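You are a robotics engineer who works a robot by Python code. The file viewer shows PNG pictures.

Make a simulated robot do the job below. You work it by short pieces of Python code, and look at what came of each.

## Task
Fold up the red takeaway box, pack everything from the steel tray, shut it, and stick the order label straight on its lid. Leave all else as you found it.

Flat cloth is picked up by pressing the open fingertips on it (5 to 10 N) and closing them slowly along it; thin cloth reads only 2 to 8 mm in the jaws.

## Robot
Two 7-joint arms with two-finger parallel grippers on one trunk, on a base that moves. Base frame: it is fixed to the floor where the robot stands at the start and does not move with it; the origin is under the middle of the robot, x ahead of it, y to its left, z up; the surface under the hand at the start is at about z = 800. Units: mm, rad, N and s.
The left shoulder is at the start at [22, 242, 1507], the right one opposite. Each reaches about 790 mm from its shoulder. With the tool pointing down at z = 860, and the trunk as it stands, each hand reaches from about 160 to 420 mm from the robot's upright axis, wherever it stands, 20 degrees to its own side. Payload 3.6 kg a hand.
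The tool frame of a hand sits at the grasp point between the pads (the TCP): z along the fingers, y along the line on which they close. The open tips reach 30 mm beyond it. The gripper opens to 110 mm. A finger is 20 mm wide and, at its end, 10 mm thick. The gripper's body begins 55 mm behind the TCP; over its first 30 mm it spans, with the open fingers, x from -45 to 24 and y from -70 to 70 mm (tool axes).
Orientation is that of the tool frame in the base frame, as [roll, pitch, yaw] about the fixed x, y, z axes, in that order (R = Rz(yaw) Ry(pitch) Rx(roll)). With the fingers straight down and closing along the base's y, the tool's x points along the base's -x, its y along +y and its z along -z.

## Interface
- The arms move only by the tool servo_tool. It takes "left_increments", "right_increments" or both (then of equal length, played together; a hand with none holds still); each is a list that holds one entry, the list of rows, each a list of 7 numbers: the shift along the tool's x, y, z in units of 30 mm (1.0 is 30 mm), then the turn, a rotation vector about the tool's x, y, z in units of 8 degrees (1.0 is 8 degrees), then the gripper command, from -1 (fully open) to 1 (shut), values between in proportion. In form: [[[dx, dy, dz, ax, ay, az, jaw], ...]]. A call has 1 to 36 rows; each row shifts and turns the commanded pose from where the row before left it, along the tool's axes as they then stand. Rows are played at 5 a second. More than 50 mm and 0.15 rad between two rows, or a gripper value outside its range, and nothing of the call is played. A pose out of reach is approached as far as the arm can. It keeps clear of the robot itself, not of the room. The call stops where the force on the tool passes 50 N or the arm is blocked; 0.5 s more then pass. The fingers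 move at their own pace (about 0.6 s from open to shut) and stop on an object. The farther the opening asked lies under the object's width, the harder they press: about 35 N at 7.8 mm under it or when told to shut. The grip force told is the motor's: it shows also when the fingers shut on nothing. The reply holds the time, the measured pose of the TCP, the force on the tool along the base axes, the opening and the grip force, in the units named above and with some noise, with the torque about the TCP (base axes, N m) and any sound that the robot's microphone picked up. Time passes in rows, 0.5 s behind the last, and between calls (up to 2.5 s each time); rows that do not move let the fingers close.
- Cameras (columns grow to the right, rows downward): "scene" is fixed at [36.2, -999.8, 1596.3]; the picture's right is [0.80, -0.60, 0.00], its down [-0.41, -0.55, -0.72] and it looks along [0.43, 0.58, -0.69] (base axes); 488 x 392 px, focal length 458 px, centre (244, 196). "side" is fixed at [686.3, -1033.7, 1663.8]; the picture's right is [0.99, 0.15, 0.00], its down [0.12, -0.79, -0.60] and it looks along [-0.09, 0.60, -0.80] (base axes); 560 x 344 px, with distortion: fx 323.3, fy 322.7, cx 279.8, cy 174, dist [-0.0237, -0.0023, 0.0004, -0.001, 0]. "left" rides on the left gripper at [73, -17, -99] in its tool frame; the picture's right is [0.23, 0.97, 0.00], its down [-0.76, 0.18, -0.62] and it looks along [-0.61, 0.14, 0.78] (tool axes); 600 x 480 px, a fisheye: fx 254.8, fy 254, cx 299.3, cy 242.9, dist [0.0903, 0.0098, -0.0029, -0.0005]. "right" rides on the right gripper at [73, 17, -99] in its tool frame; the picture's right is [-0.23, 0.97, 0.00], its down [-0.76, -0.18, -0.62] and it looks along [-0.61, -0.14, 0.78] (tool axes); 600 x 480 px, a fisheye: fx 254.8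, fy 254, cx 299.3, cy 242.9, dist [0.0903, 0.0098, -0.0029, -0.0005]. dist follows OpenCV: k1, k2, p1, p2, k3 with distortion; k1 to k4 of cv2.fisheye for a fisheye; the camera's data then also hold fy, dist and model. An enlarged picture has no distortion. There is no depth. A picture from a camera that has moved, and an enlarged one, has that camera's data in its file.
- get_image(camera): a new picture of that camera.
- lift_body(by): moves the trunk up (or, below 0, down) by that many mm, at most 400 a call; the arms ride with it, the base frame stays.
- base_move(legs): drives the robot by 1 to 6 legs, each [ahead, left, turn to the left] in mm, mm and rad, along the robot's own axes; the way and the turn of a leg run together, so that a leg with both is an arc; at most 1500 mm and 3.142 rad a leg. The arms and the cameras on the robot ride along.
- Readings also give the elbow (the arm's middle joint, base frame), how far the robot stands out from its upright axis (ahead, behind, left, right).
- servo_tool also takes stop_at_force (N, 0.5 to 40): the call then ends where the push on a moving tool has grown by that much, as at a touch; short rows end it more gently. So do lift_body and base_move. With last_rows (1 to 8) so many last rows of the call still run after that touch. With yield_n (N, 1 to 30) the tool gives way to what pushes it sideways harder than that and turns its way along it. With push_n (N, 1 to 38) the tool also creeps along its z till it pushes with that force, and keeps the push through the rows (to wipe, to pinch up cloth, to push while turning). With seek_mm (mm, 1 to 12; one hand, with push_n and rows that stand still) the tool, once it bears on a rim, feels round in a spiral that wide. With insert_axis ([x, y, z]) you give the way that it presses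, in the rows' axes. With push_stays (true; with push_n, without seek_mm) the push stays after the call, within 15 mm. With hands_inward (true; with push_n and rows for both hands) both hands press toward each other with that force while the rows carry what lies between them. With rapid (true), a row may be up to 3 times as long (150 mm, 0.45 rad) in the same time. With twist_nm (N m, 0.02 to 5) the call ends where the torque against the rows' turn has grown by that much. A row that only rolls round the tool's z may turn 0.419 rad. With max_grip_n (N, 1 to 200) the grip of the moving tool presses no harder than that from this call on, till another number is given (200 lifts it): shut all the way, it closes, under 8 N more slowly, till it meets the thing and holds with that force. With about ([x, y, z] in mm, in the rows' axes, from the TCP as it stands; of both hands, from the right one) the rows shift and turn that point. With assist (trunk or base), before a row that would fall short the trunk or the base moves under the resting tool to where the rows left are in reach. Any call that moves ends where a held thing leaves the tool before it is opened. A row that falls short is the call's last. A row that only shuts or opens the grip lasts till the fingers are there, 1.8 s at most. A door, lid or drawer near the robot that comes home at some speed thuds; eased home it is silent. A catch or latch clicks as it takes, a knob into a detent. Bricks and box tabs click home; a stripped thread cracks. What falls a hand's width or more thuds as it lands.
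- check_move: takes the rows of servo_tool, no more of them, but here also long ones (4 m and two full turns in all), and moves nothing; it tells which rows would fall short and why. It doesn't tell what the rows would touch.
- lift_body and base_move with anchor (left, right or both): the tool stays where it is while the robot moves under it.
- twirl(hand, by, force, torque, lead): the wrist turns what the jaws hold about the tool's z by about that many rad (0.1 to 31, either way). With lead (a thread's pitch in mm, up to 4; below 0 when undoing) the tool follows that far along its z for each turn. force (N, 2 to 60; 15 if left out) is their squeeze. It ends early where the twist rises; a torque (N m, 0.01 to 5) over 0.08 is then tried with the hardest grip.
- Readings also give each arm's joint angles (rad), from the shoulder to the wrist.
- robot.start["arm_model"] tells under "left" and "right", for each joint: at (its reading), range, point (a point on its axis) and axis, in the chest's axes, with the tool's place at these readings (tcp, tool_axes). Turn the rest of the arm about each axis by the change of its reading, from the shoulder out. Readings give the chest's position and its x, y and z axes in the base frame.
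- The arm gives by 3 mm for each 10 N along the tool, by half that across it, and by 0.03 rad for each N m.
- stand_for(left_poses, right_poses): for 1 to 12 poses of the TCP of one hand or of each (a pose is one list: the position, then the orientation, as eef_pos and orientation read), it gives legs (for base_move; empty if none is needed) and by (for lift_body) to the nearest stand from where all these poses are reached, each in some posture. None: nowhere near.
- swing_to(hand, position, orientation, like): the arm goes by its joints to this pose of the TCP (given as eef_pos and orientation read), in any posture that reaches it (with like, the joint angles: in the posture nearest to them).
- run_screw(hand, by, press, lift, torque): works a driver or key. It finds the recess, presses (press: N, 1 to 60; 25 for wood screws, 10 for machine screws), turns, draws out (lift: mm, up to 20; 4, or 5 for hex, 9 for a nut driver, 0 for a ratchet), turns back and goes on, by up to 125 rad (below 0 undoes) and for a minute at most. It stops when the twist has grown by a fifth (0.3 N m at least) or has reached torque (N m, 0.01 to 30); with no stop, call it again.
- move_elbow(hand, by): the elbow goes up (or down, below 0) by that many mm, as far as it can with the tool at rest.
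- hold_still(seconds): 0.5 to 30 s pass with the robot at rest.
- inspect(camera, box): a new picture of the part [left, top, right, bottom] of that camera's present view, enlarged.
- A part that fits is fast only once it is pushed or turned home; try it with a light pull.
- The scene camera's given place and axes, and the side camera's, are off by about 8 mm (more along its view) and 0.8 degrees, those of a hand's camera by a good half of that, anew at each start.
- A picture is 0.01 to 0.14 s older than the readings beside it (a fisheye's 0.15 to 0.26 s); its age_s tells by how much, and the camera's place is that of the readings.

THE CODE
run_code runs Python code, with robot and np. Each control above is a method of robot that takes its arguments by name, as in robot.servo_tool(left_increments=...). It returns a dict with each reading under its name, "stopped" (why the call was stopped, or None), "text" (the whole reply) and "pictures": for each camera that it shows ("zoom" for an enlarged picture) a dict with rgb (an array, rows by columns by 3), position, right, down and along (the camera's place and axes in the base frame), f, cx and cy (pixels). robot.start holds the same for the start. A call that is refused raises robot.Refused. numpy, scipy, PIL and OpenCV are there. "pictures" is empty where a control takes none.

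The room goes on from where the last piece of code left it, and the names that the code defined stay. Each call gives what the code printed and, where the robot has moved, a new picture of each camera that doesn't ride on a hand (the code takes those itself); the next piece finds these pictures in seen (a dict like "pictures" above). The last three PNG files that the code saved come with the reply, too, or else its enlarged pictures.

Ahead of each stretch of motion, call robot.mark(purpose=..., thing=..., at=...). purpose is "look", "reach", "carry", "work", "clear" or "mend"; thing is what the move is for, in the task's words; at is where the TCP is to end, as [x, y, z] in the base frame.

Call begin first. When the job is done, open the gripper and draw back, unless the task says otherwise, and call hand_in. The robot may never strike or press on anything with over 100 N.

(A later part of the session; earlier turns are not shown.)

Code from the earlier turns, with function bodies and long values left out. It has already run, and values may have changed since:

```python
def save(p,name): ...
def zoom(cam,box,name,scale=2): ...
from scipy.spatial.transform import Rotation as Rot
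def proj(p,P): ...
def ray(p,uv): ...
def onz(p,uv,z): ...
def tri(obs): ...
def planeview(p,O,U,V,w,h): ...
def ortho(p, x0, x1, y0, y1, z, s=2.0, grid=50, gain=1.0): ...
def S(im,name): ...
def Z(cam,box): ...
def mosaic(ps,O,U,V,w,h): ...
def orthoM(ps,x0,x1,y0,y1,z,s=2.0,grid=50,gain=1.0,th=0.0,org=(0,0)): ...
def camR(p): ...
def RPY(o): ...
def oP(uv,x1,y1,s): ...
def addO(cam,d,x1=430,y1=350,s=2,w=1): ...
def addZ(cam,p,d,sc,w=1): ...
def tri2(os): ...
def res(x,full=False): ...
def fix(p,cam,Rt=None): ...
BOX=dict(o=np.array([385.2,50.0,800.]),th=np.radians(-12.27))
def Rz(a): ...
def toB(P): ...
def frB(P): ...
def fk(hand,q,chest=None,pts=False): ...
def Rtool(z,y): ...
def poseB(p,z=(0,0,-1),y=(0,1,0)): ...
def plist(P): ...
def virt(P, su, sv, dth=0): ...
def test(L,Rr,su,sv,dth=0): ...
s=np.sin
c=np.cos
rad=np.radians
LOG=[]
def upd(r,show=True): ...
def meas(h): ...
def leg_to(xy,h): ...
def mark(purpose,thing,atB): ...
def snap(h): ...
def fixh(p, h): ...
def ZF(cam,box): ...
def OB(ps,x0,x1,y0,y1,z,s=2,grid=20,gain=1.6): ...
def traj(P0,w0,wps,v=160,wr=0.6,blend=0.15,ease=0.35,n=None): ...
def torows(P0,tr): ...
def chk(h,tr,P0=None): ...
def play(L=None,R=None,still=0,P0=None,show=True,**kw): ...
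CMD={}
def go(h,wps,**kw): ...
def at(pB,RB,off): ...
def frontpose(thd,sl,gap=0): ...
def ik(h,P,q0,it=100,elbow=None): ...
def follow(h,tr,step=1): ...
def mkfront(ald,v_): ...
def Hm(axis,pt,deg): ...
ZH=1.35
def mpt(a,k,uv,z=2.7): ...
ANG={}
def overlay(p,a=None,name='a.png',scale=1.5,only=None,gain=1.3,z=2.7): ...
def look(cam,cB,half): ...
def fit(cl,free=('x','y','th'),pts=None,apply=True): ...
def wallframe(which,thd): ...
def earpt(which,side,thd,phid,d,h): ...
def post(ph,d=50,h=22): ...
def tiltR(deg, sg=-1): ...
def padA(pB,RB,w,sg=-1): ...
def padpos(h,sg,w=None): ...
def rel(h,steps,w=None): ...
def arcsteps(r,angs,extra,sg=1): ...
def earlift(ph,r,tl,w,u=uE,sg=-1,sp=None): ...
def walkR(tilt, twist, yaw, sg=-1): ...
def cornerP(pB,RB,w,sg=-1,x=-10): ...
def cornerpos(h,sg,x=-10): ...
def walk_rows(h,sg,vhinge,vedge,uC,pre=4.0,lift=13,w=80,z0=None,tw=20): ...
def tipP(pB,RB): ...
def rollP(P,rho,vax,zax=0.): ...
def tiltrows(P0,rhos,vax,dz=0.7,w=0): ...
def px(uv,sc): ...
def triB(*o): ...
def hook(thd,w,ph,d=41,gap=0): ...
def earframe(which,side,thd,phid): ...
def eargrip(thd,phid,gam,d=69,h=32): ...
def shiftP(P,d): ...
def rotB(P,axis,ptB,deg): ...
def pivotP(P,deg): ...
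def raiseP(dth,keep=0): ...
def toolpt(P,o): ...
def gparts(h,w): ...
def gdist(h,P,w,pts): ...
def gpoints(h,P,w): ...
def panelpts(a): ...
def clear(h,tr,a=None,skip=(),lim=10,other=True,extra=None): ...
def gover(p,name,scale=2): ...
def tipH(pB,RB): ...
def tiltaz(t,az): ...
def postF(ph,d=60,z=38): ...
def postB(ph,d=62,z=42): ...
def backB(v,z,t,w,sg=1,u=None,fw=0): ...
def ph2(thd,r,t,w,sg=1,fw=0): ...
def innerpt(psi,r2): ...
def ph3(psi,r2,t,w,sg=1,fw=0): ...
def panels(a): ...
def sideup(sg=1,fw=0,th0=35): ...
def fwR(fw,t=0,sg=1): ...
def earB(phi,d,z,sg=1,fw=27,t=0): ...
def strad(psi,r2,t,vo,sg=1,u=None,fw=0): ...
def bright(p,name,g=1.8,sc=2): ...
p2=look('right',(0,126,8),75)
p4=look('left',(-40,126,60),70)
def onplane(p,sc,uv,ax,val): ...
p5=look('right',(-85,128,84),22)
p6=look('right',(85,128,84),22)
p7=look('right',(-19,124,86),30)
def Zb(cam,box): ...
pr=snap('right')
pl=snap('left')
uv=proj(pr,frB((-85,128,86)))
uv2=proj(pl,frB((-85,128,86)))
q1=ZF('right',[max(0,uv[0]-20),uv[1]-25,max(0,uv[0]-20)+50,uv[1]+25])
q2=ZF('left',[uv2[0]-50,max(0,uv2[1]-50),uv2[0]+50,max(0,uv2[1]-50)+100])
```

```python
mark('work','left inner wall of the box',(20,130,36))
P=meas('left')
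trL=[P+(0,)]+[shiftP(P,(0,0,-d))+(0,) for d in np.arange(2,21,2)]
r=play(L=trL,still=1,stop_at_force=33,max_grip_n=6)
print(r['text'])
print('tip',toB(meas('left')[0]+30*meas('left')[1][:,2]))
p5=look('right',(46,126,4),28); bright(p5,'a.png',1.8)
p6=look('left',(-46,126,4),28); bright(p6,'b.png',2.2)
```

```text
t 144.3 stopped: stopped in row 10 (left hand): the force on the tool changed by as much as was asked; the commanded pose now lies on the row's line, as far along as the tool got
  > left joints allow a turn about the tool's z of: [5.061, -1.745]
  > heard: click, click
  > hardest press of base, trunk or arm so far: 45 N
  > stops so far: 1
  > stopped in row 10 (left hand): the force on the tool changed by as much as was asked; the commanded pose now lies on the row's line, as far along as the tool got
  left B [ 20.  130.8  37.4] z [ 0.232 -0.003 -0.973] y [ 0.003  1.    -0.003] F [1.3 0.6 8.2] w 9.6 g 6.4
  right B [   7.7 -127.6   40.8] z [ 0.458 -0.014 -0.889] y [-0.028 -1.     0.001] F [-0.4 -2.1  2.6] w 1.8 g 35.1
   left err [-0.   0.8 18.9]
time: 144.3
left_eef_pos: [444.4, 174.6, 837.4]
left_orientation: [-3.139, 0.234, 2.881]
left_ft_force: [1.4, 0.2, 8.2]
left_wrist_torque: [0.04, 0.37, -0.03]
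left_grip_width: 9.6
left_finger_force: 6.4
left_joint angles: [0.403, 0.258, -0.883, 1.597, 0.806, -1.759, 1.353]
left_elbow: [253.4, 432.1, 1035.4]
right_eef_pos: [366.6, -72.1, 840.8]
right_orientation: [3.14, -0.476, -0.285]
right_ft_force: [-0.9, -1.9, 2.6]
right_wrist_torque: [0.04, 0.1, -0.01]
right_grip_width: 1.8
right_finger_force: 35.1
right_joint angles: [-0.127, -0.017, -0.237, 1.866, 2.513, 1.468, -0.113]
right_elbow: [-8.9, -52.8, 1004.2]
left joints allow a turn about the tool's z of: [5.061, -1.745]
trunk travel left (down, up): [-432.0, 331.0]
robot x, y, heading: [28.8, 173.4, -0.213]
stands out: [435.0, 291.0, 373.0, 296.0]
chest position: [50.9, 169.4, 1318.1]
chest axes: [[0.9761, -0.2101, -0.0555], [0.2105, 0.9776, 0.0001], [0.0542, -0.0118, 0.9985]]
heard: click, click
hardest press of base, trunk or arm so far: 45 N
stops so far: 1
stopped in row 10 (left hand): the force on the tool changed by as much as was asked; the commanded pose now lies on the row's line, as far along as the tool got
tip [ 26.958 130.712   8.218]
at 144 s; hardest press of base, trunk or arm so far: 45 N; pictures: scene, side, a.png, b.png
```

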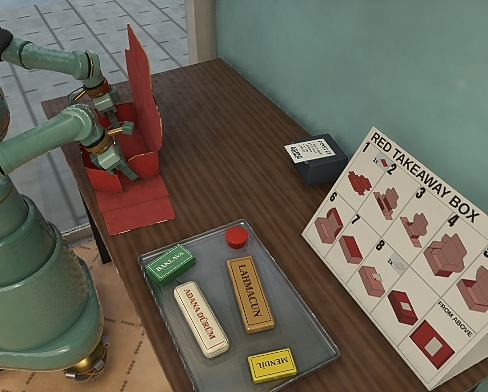

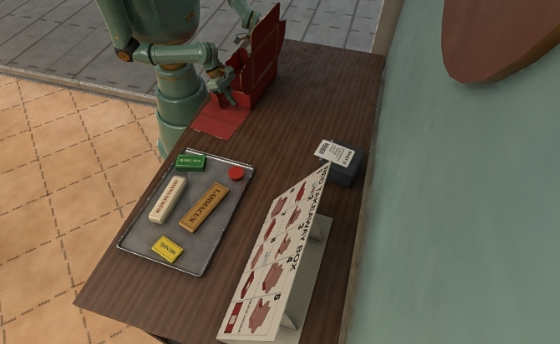

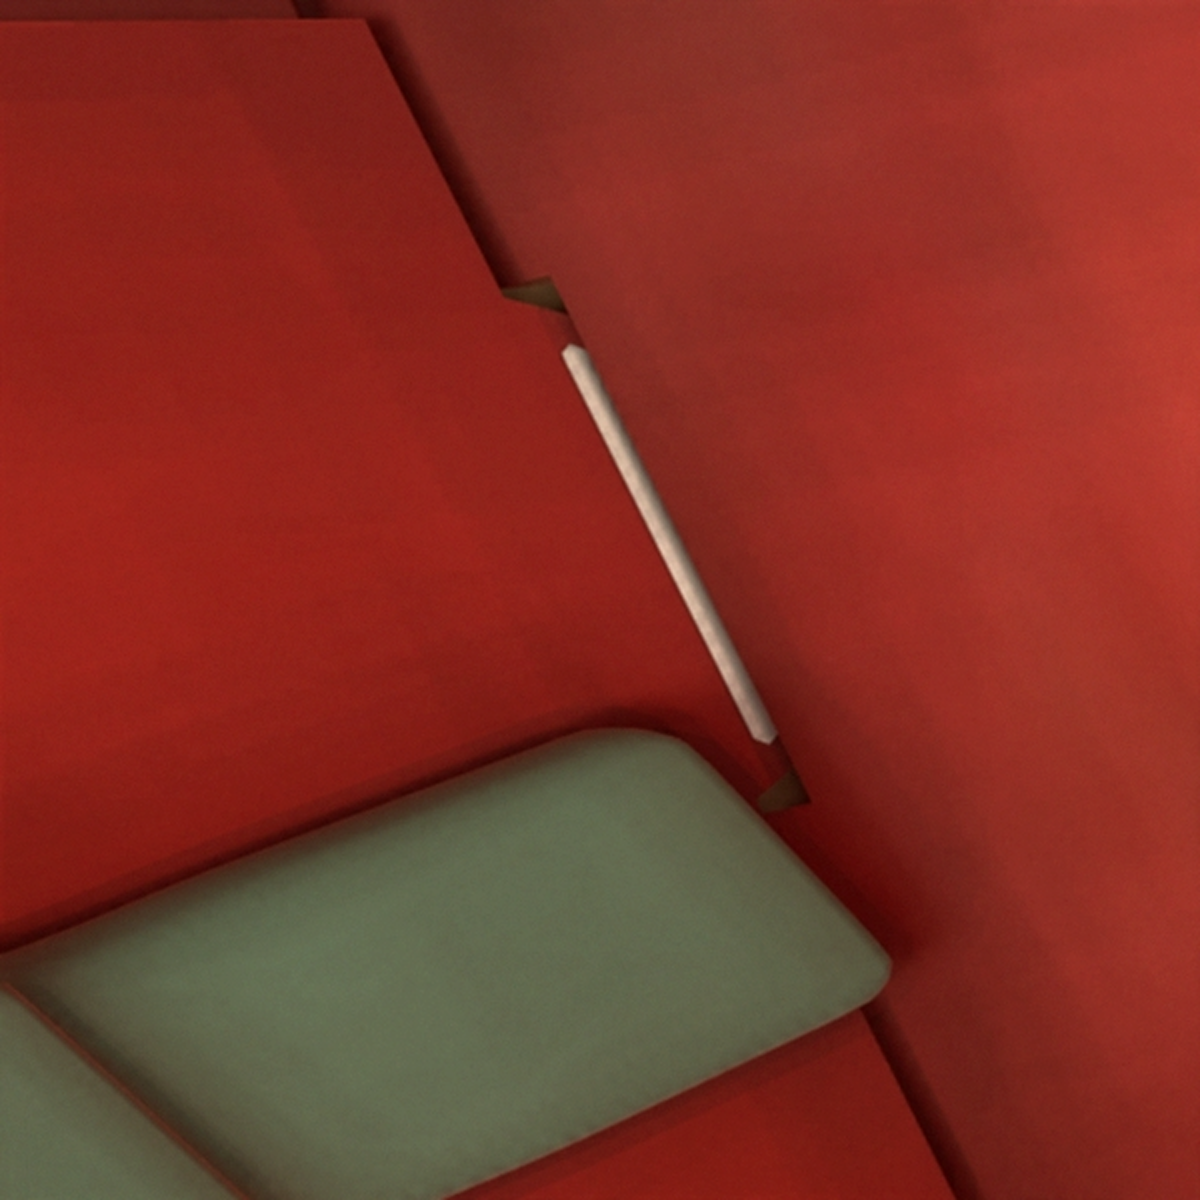

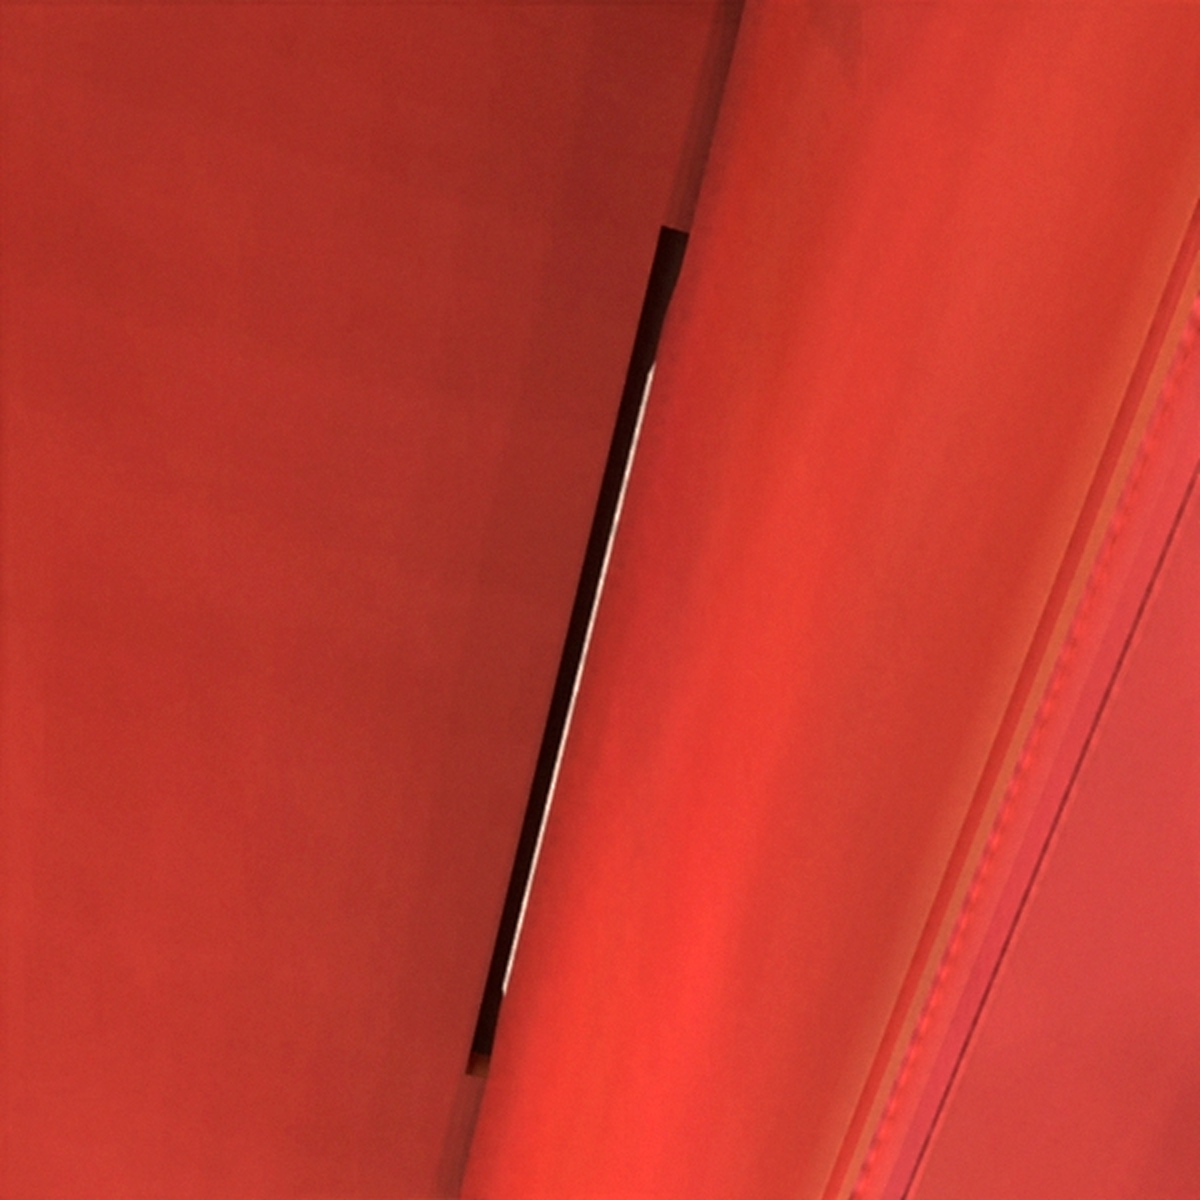

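```python
pr=snap('right'); pl=snap('left')
ANG.update(front=86.5,back=88.5,oL=90,iL=180)
overlay(pr,name='a.png',scale=2)
ps=look('scene',(60,0,170),260); overlay(ps,name='b.png',scale=2,only=['lid','dR','dL','tuck','back','eFR','eBR','oR','iR'])
pd=look('side',(60,0,170),330); overlay(pd,name='c.png',scale=2,only=['lid','dR','dL','tuck','back','eFR','eBR','oR','iR'])
```

```text
at 144 s; hardest press of base, trunk or arm so far: 45 N; pictures: a.png, b.png, c.png
```

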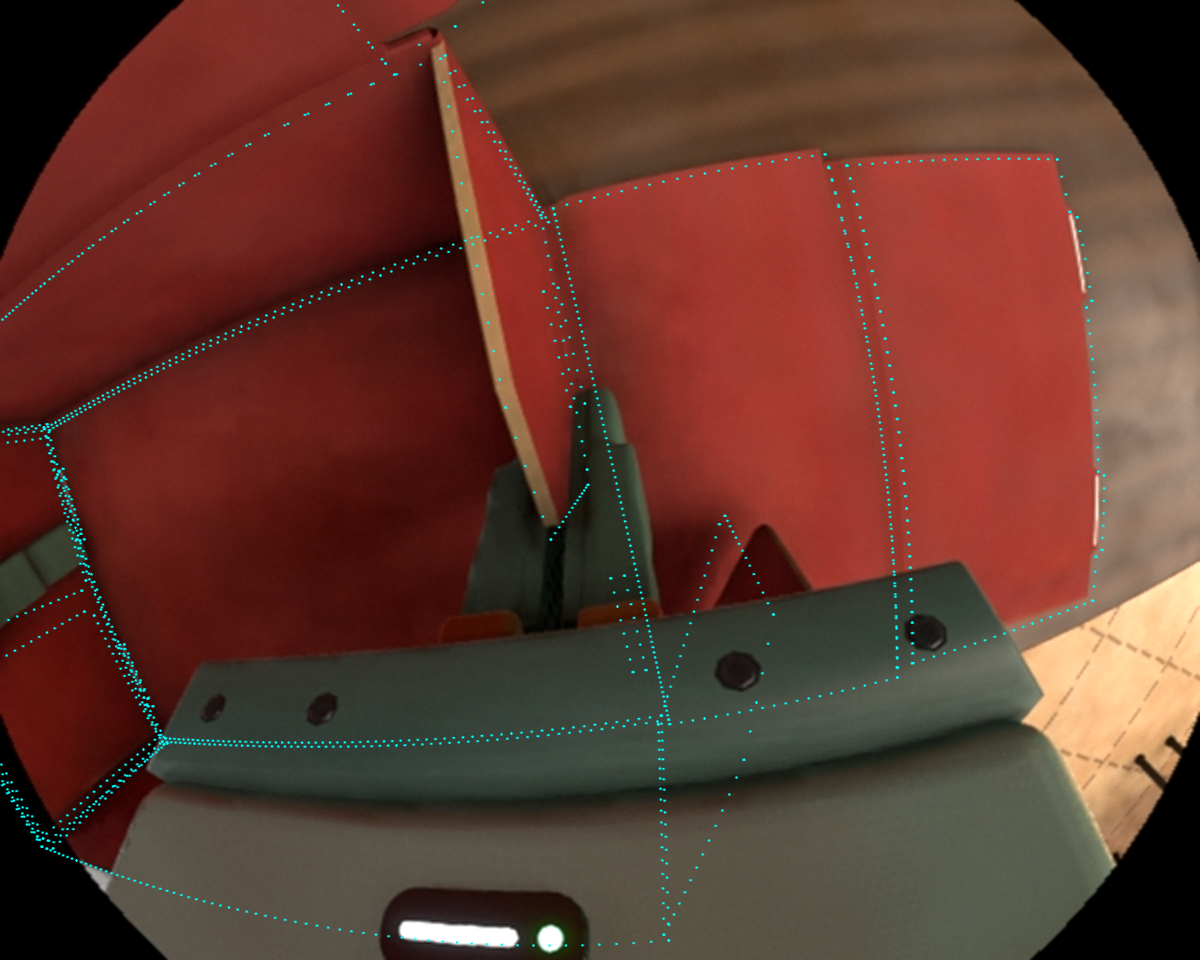

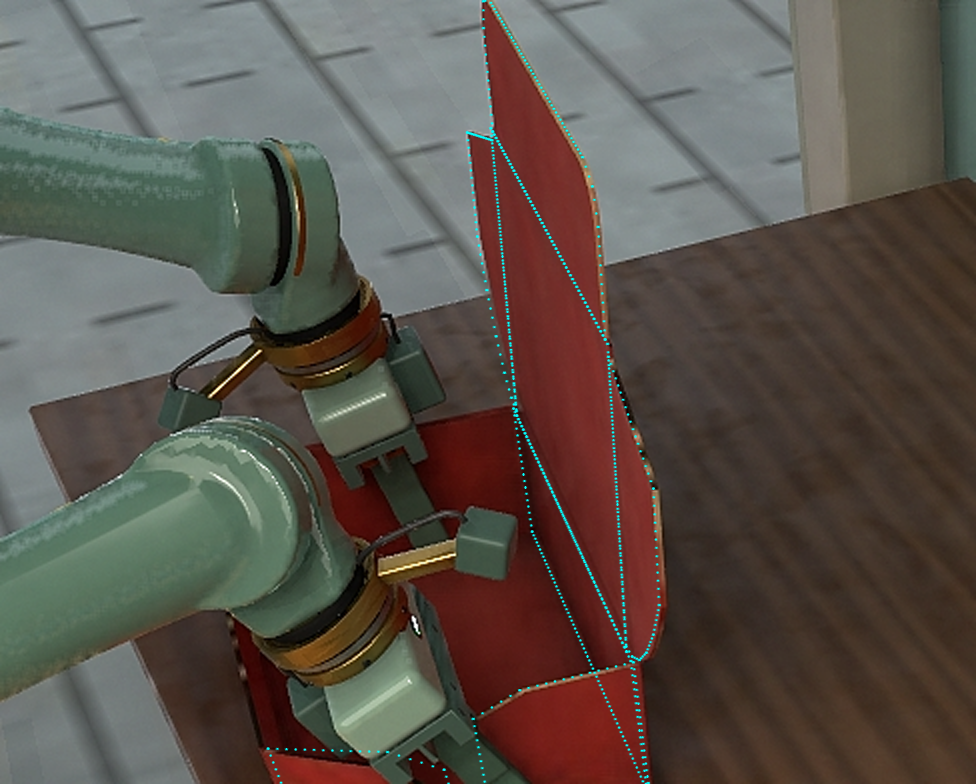

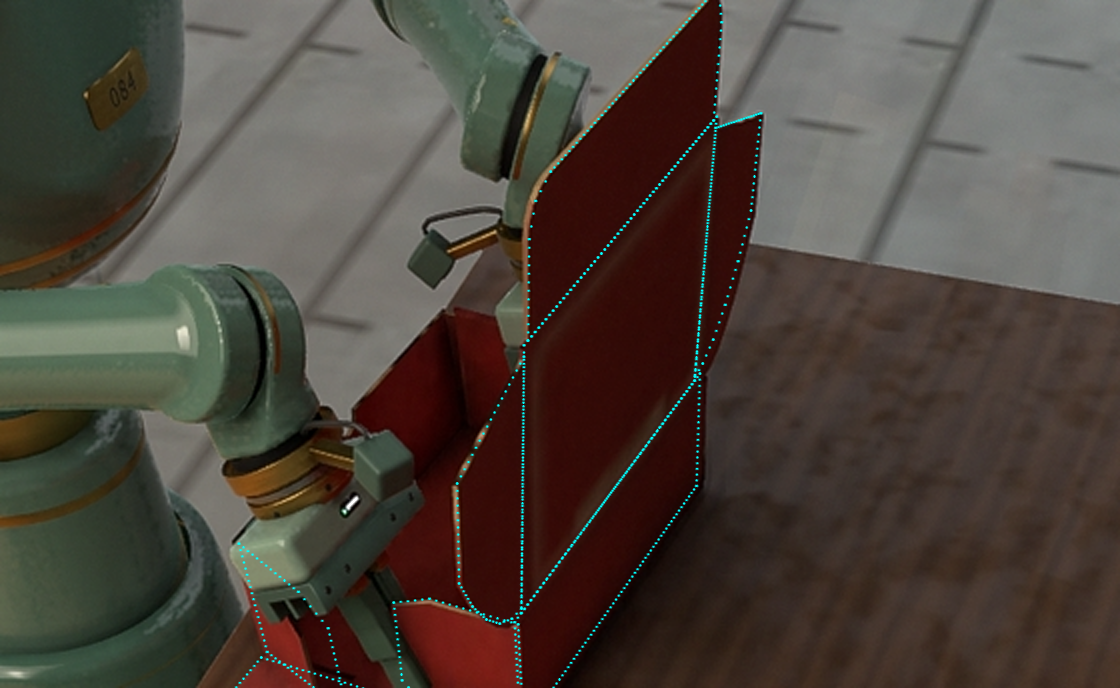

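```python
cl=[(pr,2,'oR',(88,-217),(820,150)),(pr,2,'iR',(80.5,-304),(1055,155)),(pr,2,'iR',(-80.5,-304),(1089,595)),(pr,2,'eFR',(-91.5,-210,1.35),(764,525)),(pr,2,'eBR',(163,-187.5,1.35),(504,392)),(pr,2,'eBR',(167,-130.5,1.35),(436,44)),
    (pr,2,'bottom',(84.6,129),(47,430))]
fit(cl,free=('x','y','th','eFR','back','eBR'))
def Rup(fw,t=0):
    # camera forward; fw: pointing forward; t: pointing toward +v
    return Rot.from_euler('y',-rad(fw)).as_matrix()@Rtool((0,s(rad(t)),-c(rad(t))),(0,-1,0))
def outR(pB,fw,w,t=0): return (at(pB,Rup(fw,t),(0,w/2+5,30)),w)
def earR(which,phi,d,z,fw,w):
    p=rad(phi); su=1 if which=='back' else -1
    h=1.35+10*c(rad(fw))*abs(c(p))+5*abs(s(p)); u0=86+(z-1.35)/np.tan(rad(ANG[which]))
    return outR((su*(u0-d*s(p)+h*c(p)),-(130.5+d*c(p)+h*s(p)),z),fw,w)
print(Rup(27).round(2), toB(meas('right')[0]+meas('right')[1]@[0,6,30]))
wpB=[outR((24,-134.5,24),29,30),outR((33,-135.5,48),35,96),earR('back',100,50,54,38,104)]+[earR('back',a,50,54,40,104) for a in(125,150,165,176)]
trB=go('right',wpB,v=90,blend=0.1)
wpF=[earR('back',a,50,55,f,104) for a,f in((155,39),(125,35),(92,28))]+[outR((22,-172,57),18,104),outR((-8,-187,57),8,104),outR((-42,-176,55),2,104)]+[earR('front',a,50,55,0,104) for a in(62,90,120,145,163,176)]
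trF=traj(wpB[-1][0],104,wpF,v=110,blend=0.1)
follow('right',trB+trF,4); chk('right',trB+trF)
clear('right',trB,skip=('eBR',),lim=25); clear('right',trF,skip=('eBR','eFR'),lim=25); clear('right',trF[:11],skip=('eBR',),lim=25)
print(len(trB),len(trF),[round(t[2]) for t in trB])
```

```text
fit {'x': 0.75, 'y': 0.82, 'th': 0.22, 'eFR': 56.62, 'back': 87.56, 'eBR': 92.29} res [0.2 0.8 1.1 1.  0.2 0.5 0.3]
[[ 0.89  0.    0.45]
 [ 0.   -1.    0.  ]
 [ 0.45  0.   -0.89]] [  19.969 -134.891   14.143]
1 [-0.13 -0.02 -0.24  1.86  2.51  1.46 -0.11] 0.0 elb [-360. -202.  206.] wr [ -81. -123.  211.]
5 [-0.15 -0.12 -0.34  1.89  2.38  1.32 -0.01] 0.0 elb [-369. -171.  209.] wr [-96. -73. 227.]
9 [-0.05 -0.22 -0.37  1.72  2.29  1.23  0.08] 0.0 elb [-337. -136.  214.] wr [-70. -26. 223.]
13 [-0.1  -0.17 -0.34  1.85  2.33  1.41 -0.06] 0.0 elb [-352. -153.  211.] wr [-80. -55. 237.]
17 [ 0.03 -0.01 -0.25  1.94  2.33  2.15 -0.48] 0.0 elb [-311. -204.  205.] wr [ -41. -125.  273.]
21 [ 0.09 -0.01 -0.4   1.88  2.19  2.46 -0.51] 0.0 elb [-294. -198.  206.] wr [-41. -76. 275.]
25 [ 0.03 -0.09 -0.53  1.88  2.09  2.46 -0.42] 0.0 elb [-315. -170.  207.] wr [-74. -24. 275.]
right 25 rows: every row is in reach
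right clearances: {'bottom': (9.1, 'tip-', 1), 'front': (21.3, 'extra', 1), 'eFR': (0.7, 'rail', 1), 'oR': (9.2, 'tip+', 1), 'table': (12.0, '', 1), 'back': (4.7, 'tip+', 10), 'lid': (19.0, 'tip-', 10)}
right clearances: {'back': (9.8, 'tip+', 1), 'lid': (22.9, 'tip-', 1), 'dR': (23.6, 'cam', 6), 'front': (3.9, 'tip-', 15)}
right clearances: {'back': (9.8, 'tip+', 1), 'lid': (22.9, 'tip-', 1), 'eFR': (-5.2, 'tip+', 9.5), 'dR': (23.6, 'cam', 6)}
10 15 [8, 30, 58, 84, 100, 104, 104, 104, 104, 104]
at 144 s; hardest press of base, trunk or arm so far: 45 N; pictures: scene, side
```

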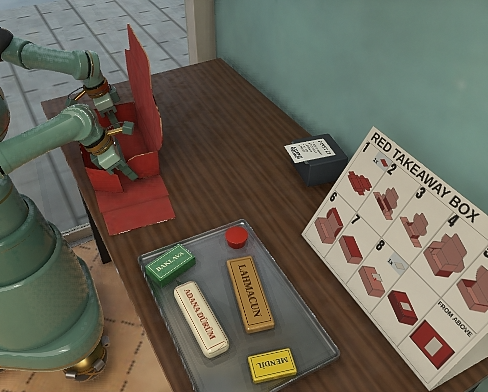

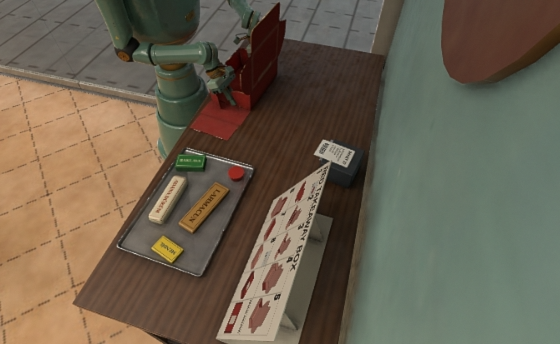

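```python
wpF=[earR('back',a,50,55,f,104) for a,f in((155,39),(125,35),(92,28))]+[outR((20,-176,57),18,104),outR((-12,-197,57),8,104),outR((-48,-186,55),2,104)]+[earR('front',a,50,55,0,104) for a in(56,88,120,145,163,176)]
trF=traj(wpB[-1][0],104,wpF,v=110,blend=0.1)
clear('right',trF[:10],skip=('eBR',),lim=25)
mark('work','back right ear of the box',toB(wpB[-1][0][0]))
PL=meas('left')
trB2=[meas('right')+(0,)]*2+trB
r=play(L=[PL+(0,)],R=trB2,max_grip_n=200)
pr0=snap('right'); overlay(pr0,dict(ANG,eBR=175),name='a.png',scale=2)
ps=look('scene',(0,-110,60),160); overlay(ps,dict(ANG,eBR=175),name='b.png',scale=2,only=['eFR','eBR','front','back'])
```

```text
right clearances: {'back': (9.7, 'tip+', 1), 'lid': (22.8, 'tip-', 1), 'eFR': (1.6, 'tip+', 10)}
t 147.0 stopped: None
  > left joints allow a turn about the tool's z of: [5.061, -1.745]
  > right joints allow a turn about the tool's z of: [0.0, -4.363]
  > hardest press of base, trunk or arm so far: 45 N
  > stops so far: 1
  left B [ 19.2 131.   39.1] z [ 0.233 -0.001 -0.973] y [0.006 1.    0.001] F [0.3 0.5 5. ] w 9.0 g 34.9
  right B [ 56.8 -24.2  77.6] z [ 0.643 -0.002 -0.765] y [ 0.001 -1.     0.003] F [ 0.9 -0.2  0.3] w 104.4 g 0.0
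   left err [-0.5  1.1  1.7]
   right err [0.6 0.  0.6]
at 147 s; hardest press of base, trunk or arm so far: 45 N; pictures: scene, side, a.png, b.png
```

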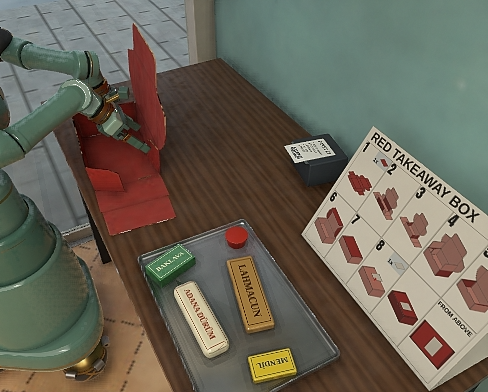

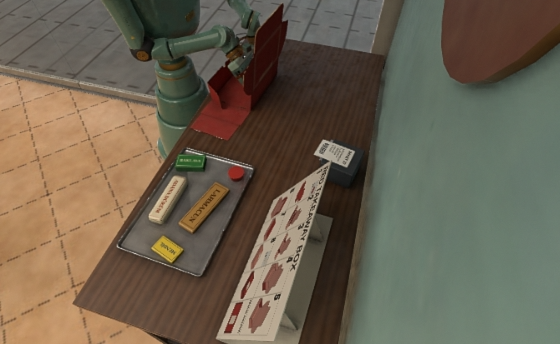

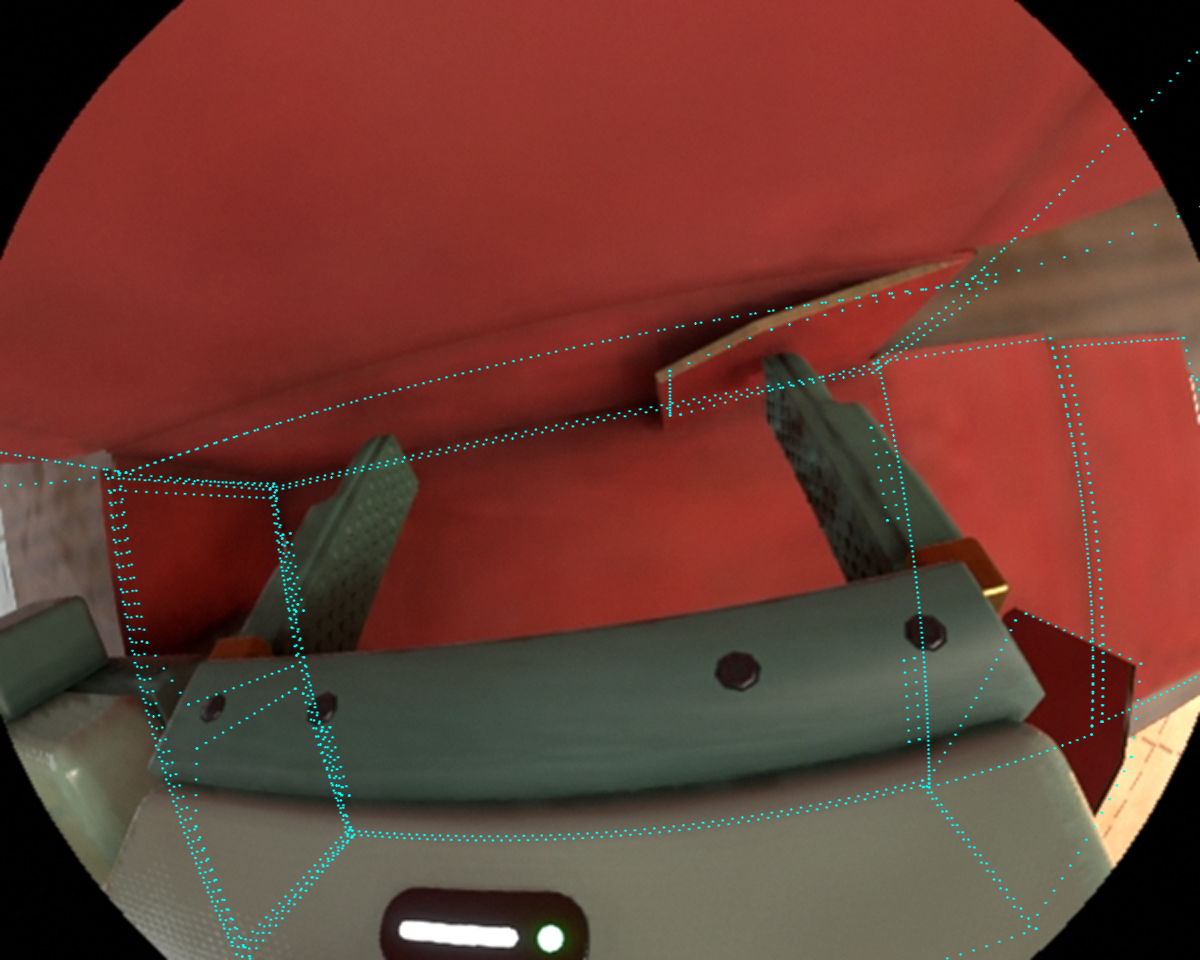

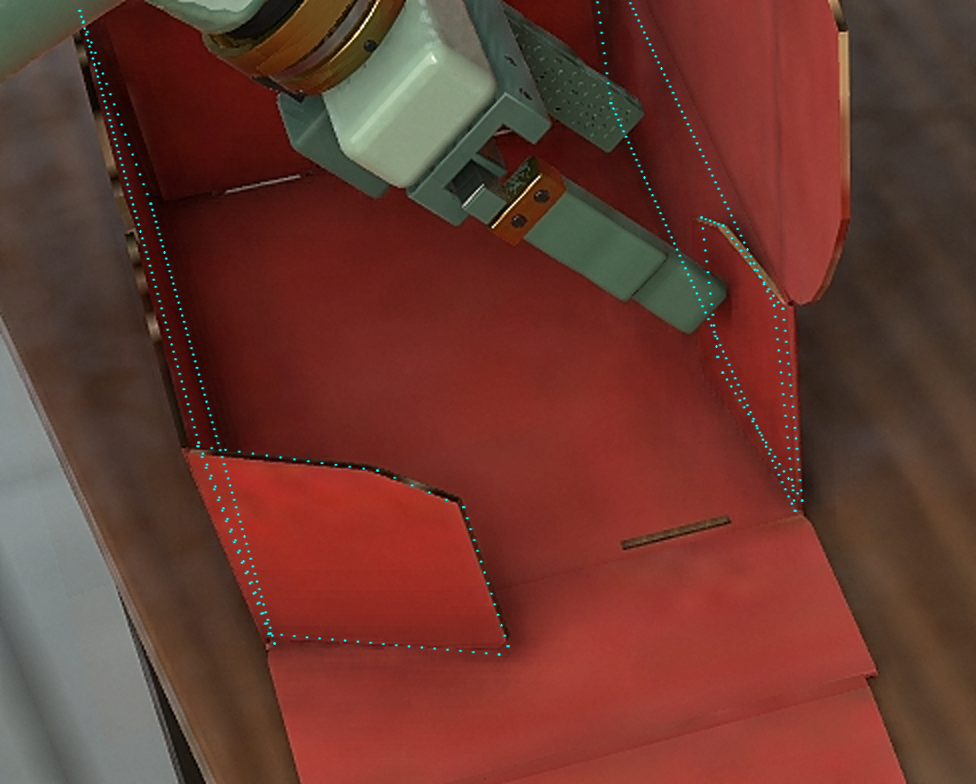

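```python
ANG.update(back=84.3,front=84.3,eFR=58)
wpF=[earR('back',177,50,54,40,104)+(25,)]+[earR('back',a,50,55,f,104) for a,f in((155,39),(125,35),(92,28))]+[outR((20,-176,57),18,104),outR((-12,-197,57),8,104),outR((-50,-186,55),2,104)]+[earR('front',a,50,55,0,104) for a in(56,88,120,145,163,177)]
mark('work','front right ear of the box',toB(wpF[-1][0][0]))
trF=traj(CMD['right'],104,[wpF[0]],blend=0,n=2)+traj(wpF[0][0],104,wpF[1:],v=110,blend=0.1)
clear('right',trF,skip=('eBR','eFR'),lim=20)
r=play(R=trF,P0={'right':CMD['right']})
pr0=snap('right'); overlay(pr0,dict(ANG,eBR=87,eFR=175),name='a.png',scale=2)
ps=look('scene',(0,-110,60),160); overlay(ps,dict(ANG,eBR=87,eFR=175),name='b.png',scale=2,only=['eFR','eBR','front','back'])
```

```text
right clearances: {'back': (4.2, 'tip+', 2), 'lid': (19.3, 'tip-', 2), 'front': (3.0, 'tip-', 18)}
t 151.0 stopped: None
  > right joints allow a turn about the tool's z of: [0.698, -3.316]
  > hardest press of base, trunk or arm so far: 45 N
  > stops so far: 1
  left B [ 20.2 130.5  38.1] z [ 0.242 -0.004 -0.97 ] y [0.018 1.    0.001] F [-3.8  1.2  4.8] w 9.0 g 35.0
  right B [-76.2 -23.8  83.9] z [ 0.004 -0.005 -1.   ] y [ 0.006 -1.     0.005] F [2.5 0.2 0.4] w 104.4 g 0.4
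   right err [ 0.9  0.4 -1.1]
at 151 s; hardest press of base, trunk or arm so far: 45 N; pictures: scene, side, a.png, b.png
```

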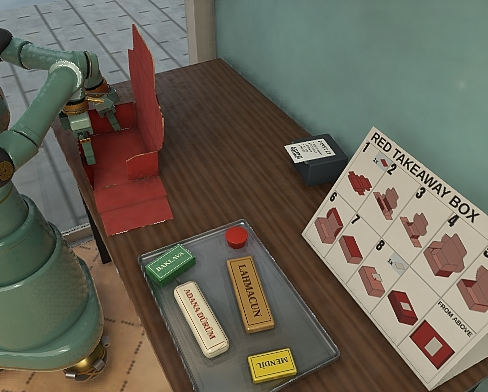

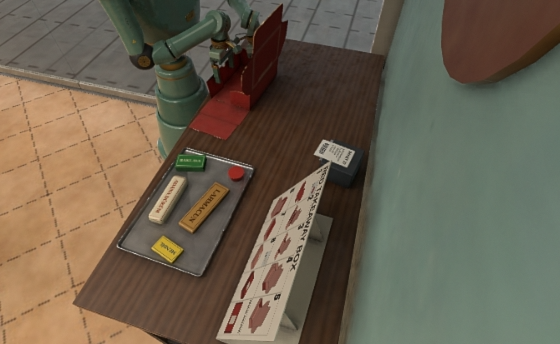

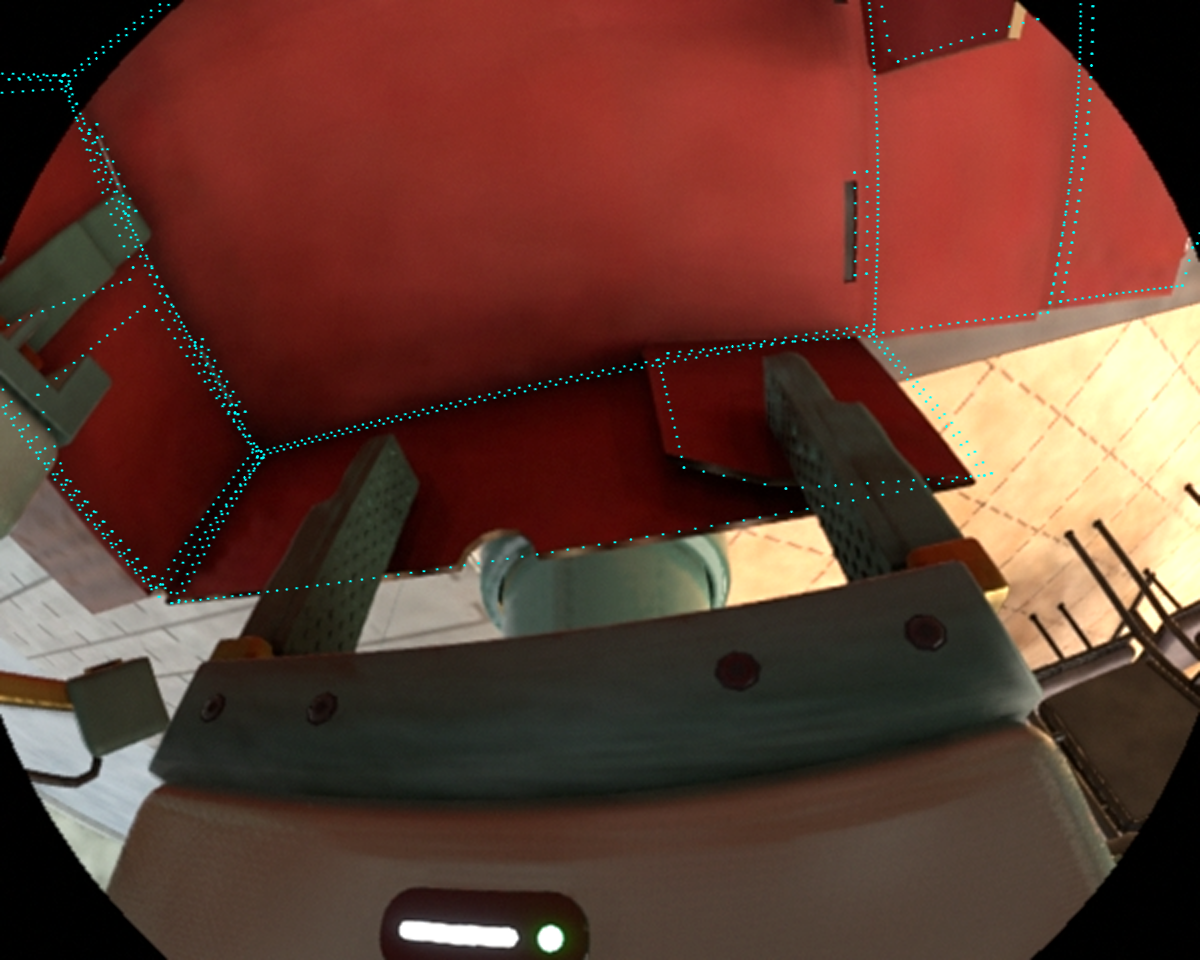

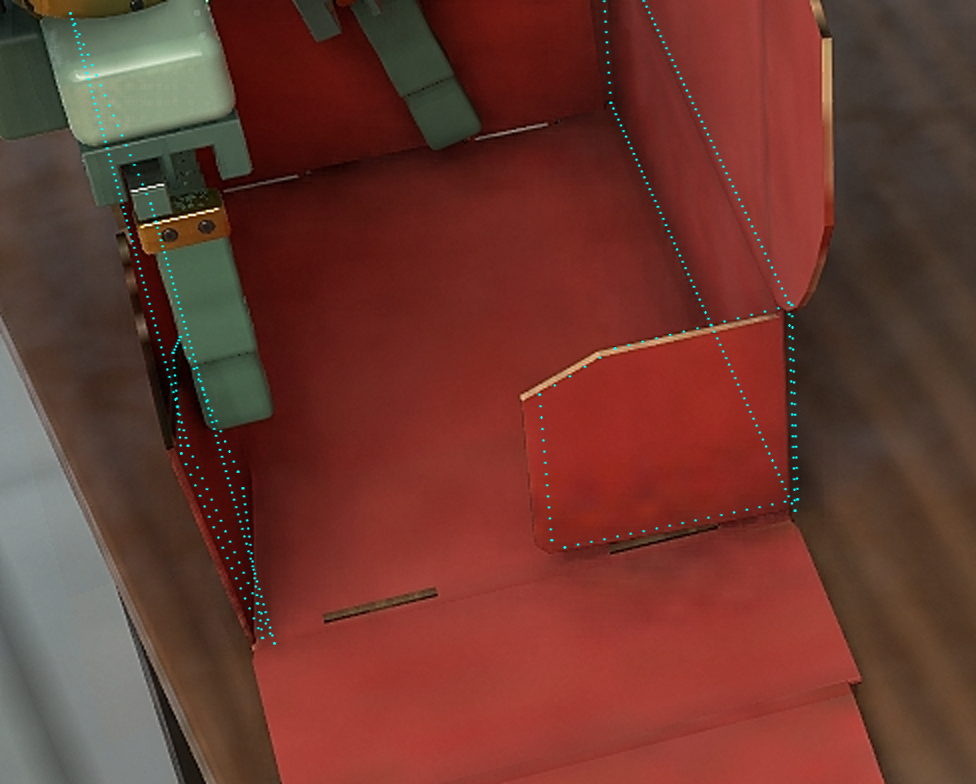

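```python
uR=-28
def backR(v,z,t,w,u=None,fw=0): return (at((uR if u is None else u,-v,z),Rup(fw,t),(0,-(w/2+10),30)),w)
def ph2R(thd,r_,t,w,fw=0):
    th=rad(thd); return backR(133+r_*c(th)+1.35*s(th),ZH+r_*s(th)-1.35*c(th),t,w,fw=fw)
def ph3R(psi,r2,t,w,fw=0): return backR(*innerpt(psi,r2),t,w,fw=fw)
def stradR(psi,r2,t,vo,u=None,fw=0):
    vi,zi=innerpt(psi,r2); w=(vo-vi)/c(rad(t))
    return (at((uR if u is None else u,-vi,zi),Rup(fw,t),(0,-w/2,30)),w)
w1=[earR('front',150,50,55,0,104),earR('front',120,50,58,0,104),earR('front',95,50,70,0,100),outR((-34,-150,104),0,60),outR((-30,-200,106),0,0,12),backR(290,88,31,0),backR(322,68,35,0)]
w2=[backR(322,15,35,0),backR(279,14,35,0)]
w3=[backR(272,14,35,0),backR(256,46,35,0),ph2R(40,124,35,0),ph2R(52,123,34,0),ph2R(64,123,31,0),ph2R(78,123,28,0),ph2R(92,124,24,4),ph3R(47,45,21,26),ph3R(61,46,20,58),ph3R(76,47,20,68)]
w4=[ph3R(92,47,18,53),stradR(110,42,15,138),stradR(128,50,11,136.5),stradR(145,56,6,136),stradR(158,60,2,135.5),stradR(164,61,0,135.5)]
tr=traj(meas('right'),104,w1+w2+w3+w4,v=150,blend=0.05)
follow('right',tr,3); chk('right',tr)
clear('right',tr,dict(ANG,eBR=87,eFR=88),skip=('eFR','eBR'),lim=25)
```

```text
1 [ 0.17  0.11 -0.71  1.88  2.37  2.43 -0.14] 0.0 elb [-270. -226.  210.] wr [-70. -27. 274.]
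4 [ 0.24  0.26 -0.61  1.96  2.47  2.54 -0.26] 0.0 elb [-248. -275.  221.] wr [-40. -91. 301.]
7 [ 0.14  0.39 -0.31  2.07  2.71  2.5  -0.41] 0.0 elb [-273. -321.  228.] wr [ -32. -193.  324.]
10 [ 0.02  0.29  0.18  1.95  2.86  2.5  -0.86] 0.0 elb [-306. -309.  219.] wr [ -29. -322.  301.]
13 [ 0.11  0.28  0.5   1.6   2.86  2.62 -1.34] 0.0 elb [-285. -312.  223.] wr [ -28. -440.  253.]
16 [ 0.16  0.17  0.59  1.39  2.83  2.42 -1.4 ] 0.0 elb [-270. -280.  217.] wr [ -28. -436.  189.]
19 [ 0.09  0.11  0.47  1.69  2.78  2.58 -1.28] 0.0 elb [-291. -259.  209.] wr [ -28. -377.  237.]
22 [ 0.06  0.09  0.25  1.97  2.63  2.73 -1.09] 0.0 elb [-298. -247.  207.] wr [ -28. -296.  301.]
25 [ 0.07 -0.   -0.    2.04  2.4   2.68 -0.91] 0.0 elb [-296. -212.  206.] wr [ -28. -201.  313.]
28 [ 0.03 -0.18 -0.05  1.88  2.22  2.34 -0.8 ] 0.0 elb [-312. -157.  210.] wr [ -28. -142.  262.]
30 [ 0.02 -0.19 -0.09  1.82  2.13  2.26 -0.73] 0.0 elb [-313. -152.  210.] wr [ -28. -122.  248.]
right 30 rows: every row is in reach
right clearances: {'front': (10.6, 'tip-', 1), 'table': (3.1, '', 16), 'iR': (0.9, 'tip+', 16.5), 'oR': (25.0, 'tip+', 30)}
at 151 s; hardest press of base, trunk or arm so far: 45 N; pictures: scene, side
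```

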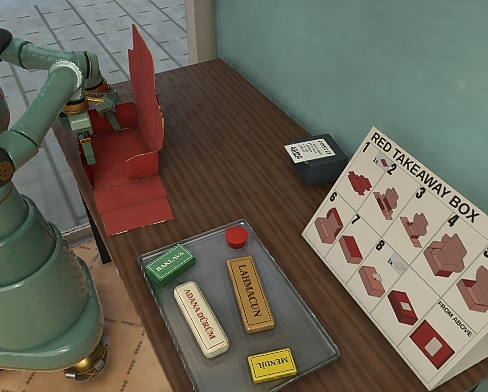

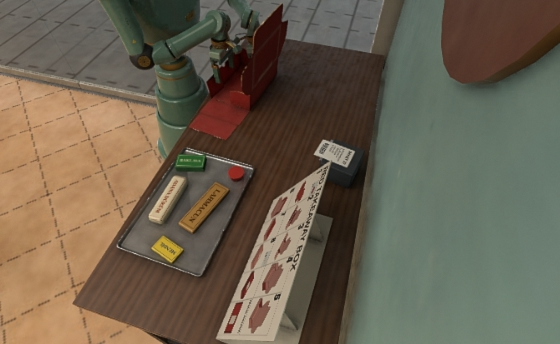

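```python
mark('reach','right side wall of the box',toB(backR(322,15,35,0)[0][0]))
trR=traj(CMD['right'],104,w1+[backR(323,16,35,0)],v=140,blend=0.1)
clear('right',trR,dict(ANG,eBR=87,eFR=88,rho=0),skip=('eFR',),lim=20)
clear('right',trR[8:],dict(ANG,eBR=87,eFR=88,rho=-7.5),lim=20)
clear('right',trR[4:],dict(ANG,eBR=87,eFR=88,rho=0),lim=20)
PL=meas('left'); PLflat=PL
n=len(trR); print(n,[toB(t[0]).round(0).tolist() for t in trR])
trL=[PL+(0,)]*(n-7)+traj(PL,0,[(rollP(PL,-8,133),0)],n=6,wr=0.15)
r=play(L=trL,R=trR,P0={'right':CMD['right']})
ANG.update(eBR=87,eFR=87,rho=-7.3,oR=-2)
pr=snap('right'); overlay(pr,name='a.png',scale=2)
ps=look('scene',(0,-190,50),200); overlay(ps,name='b.png',scale=2,only=['eFR','eBR','front','back','oR','iR'])
print(r['right_joint angles'])
```

```text
right clearances: {'front': (9.4, 'tip+', 1), 'table': (4.5, '', 17)}
right clearances: {'iR': (14.0, 'tip-', 6.5), 'table': (4.5, '', 9)}
right clearances: {'eFR': (13.5, 'tip+', 1), 'table': (4.5, '', 13)}
17 [[-71.0, -28.0, 85.0], [-54.0, -42.0, 86.0], [-44.0, -65.0, 93.0], [-40.0, -87.0, 108.0], [-36.0, -107.0, 125.0], [-33.0, -131.0, 134.0], [-32.0, -159.0, 135.0], [-31.0, -186.0, 136.0], [-30.0, -213.0, 133.0], [-29.0, -240.0, 127.0], [-29.0, -267.0, 120.0], [-28.0, -293.0, 114.0], [-28.0, -319.0, 104.0], [-28.0, -340.0, 89.0], [-28.0, -348.0, 65.0], [-28.0, -348.0, 43.0], [-28.0, -348.0, 35.0]]
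t 154.9 stopped: None
  > left joints allow a turn about the tool's z of: [5.236, -1.92]
  > right joints allow a turn about the tool's z of: [5.236, -1.571]
  > hardest press of base, trunk or arm so far: 45 N
  > stops so far: 1
  left B [ 20.6 135.9  38.3] z [ 0.244 -0.13  -0.961] y [ 0.007  0.991 -0.132] F [-1.2  0.3  9.5] w 9.0 g 34.6
  right B [ -27.9 -348.6   36.4] z [-0.003  0.576 -0.818] y [ 0.004 -0.818 -0.576] F [-0.4 -0.  -0.5] w 0.0 g 27.1
   left err [0.3 0.1 0.2]
   right err [ 0.1 -0.2  1.6]
[0.232, 0.155, 0.707, 1.335, 2.637, 2.529, -1.592]
at 155 s; hardest press of base, trunk or arm so far: 45 N; pictures: scene, side, a.png, b.png
```

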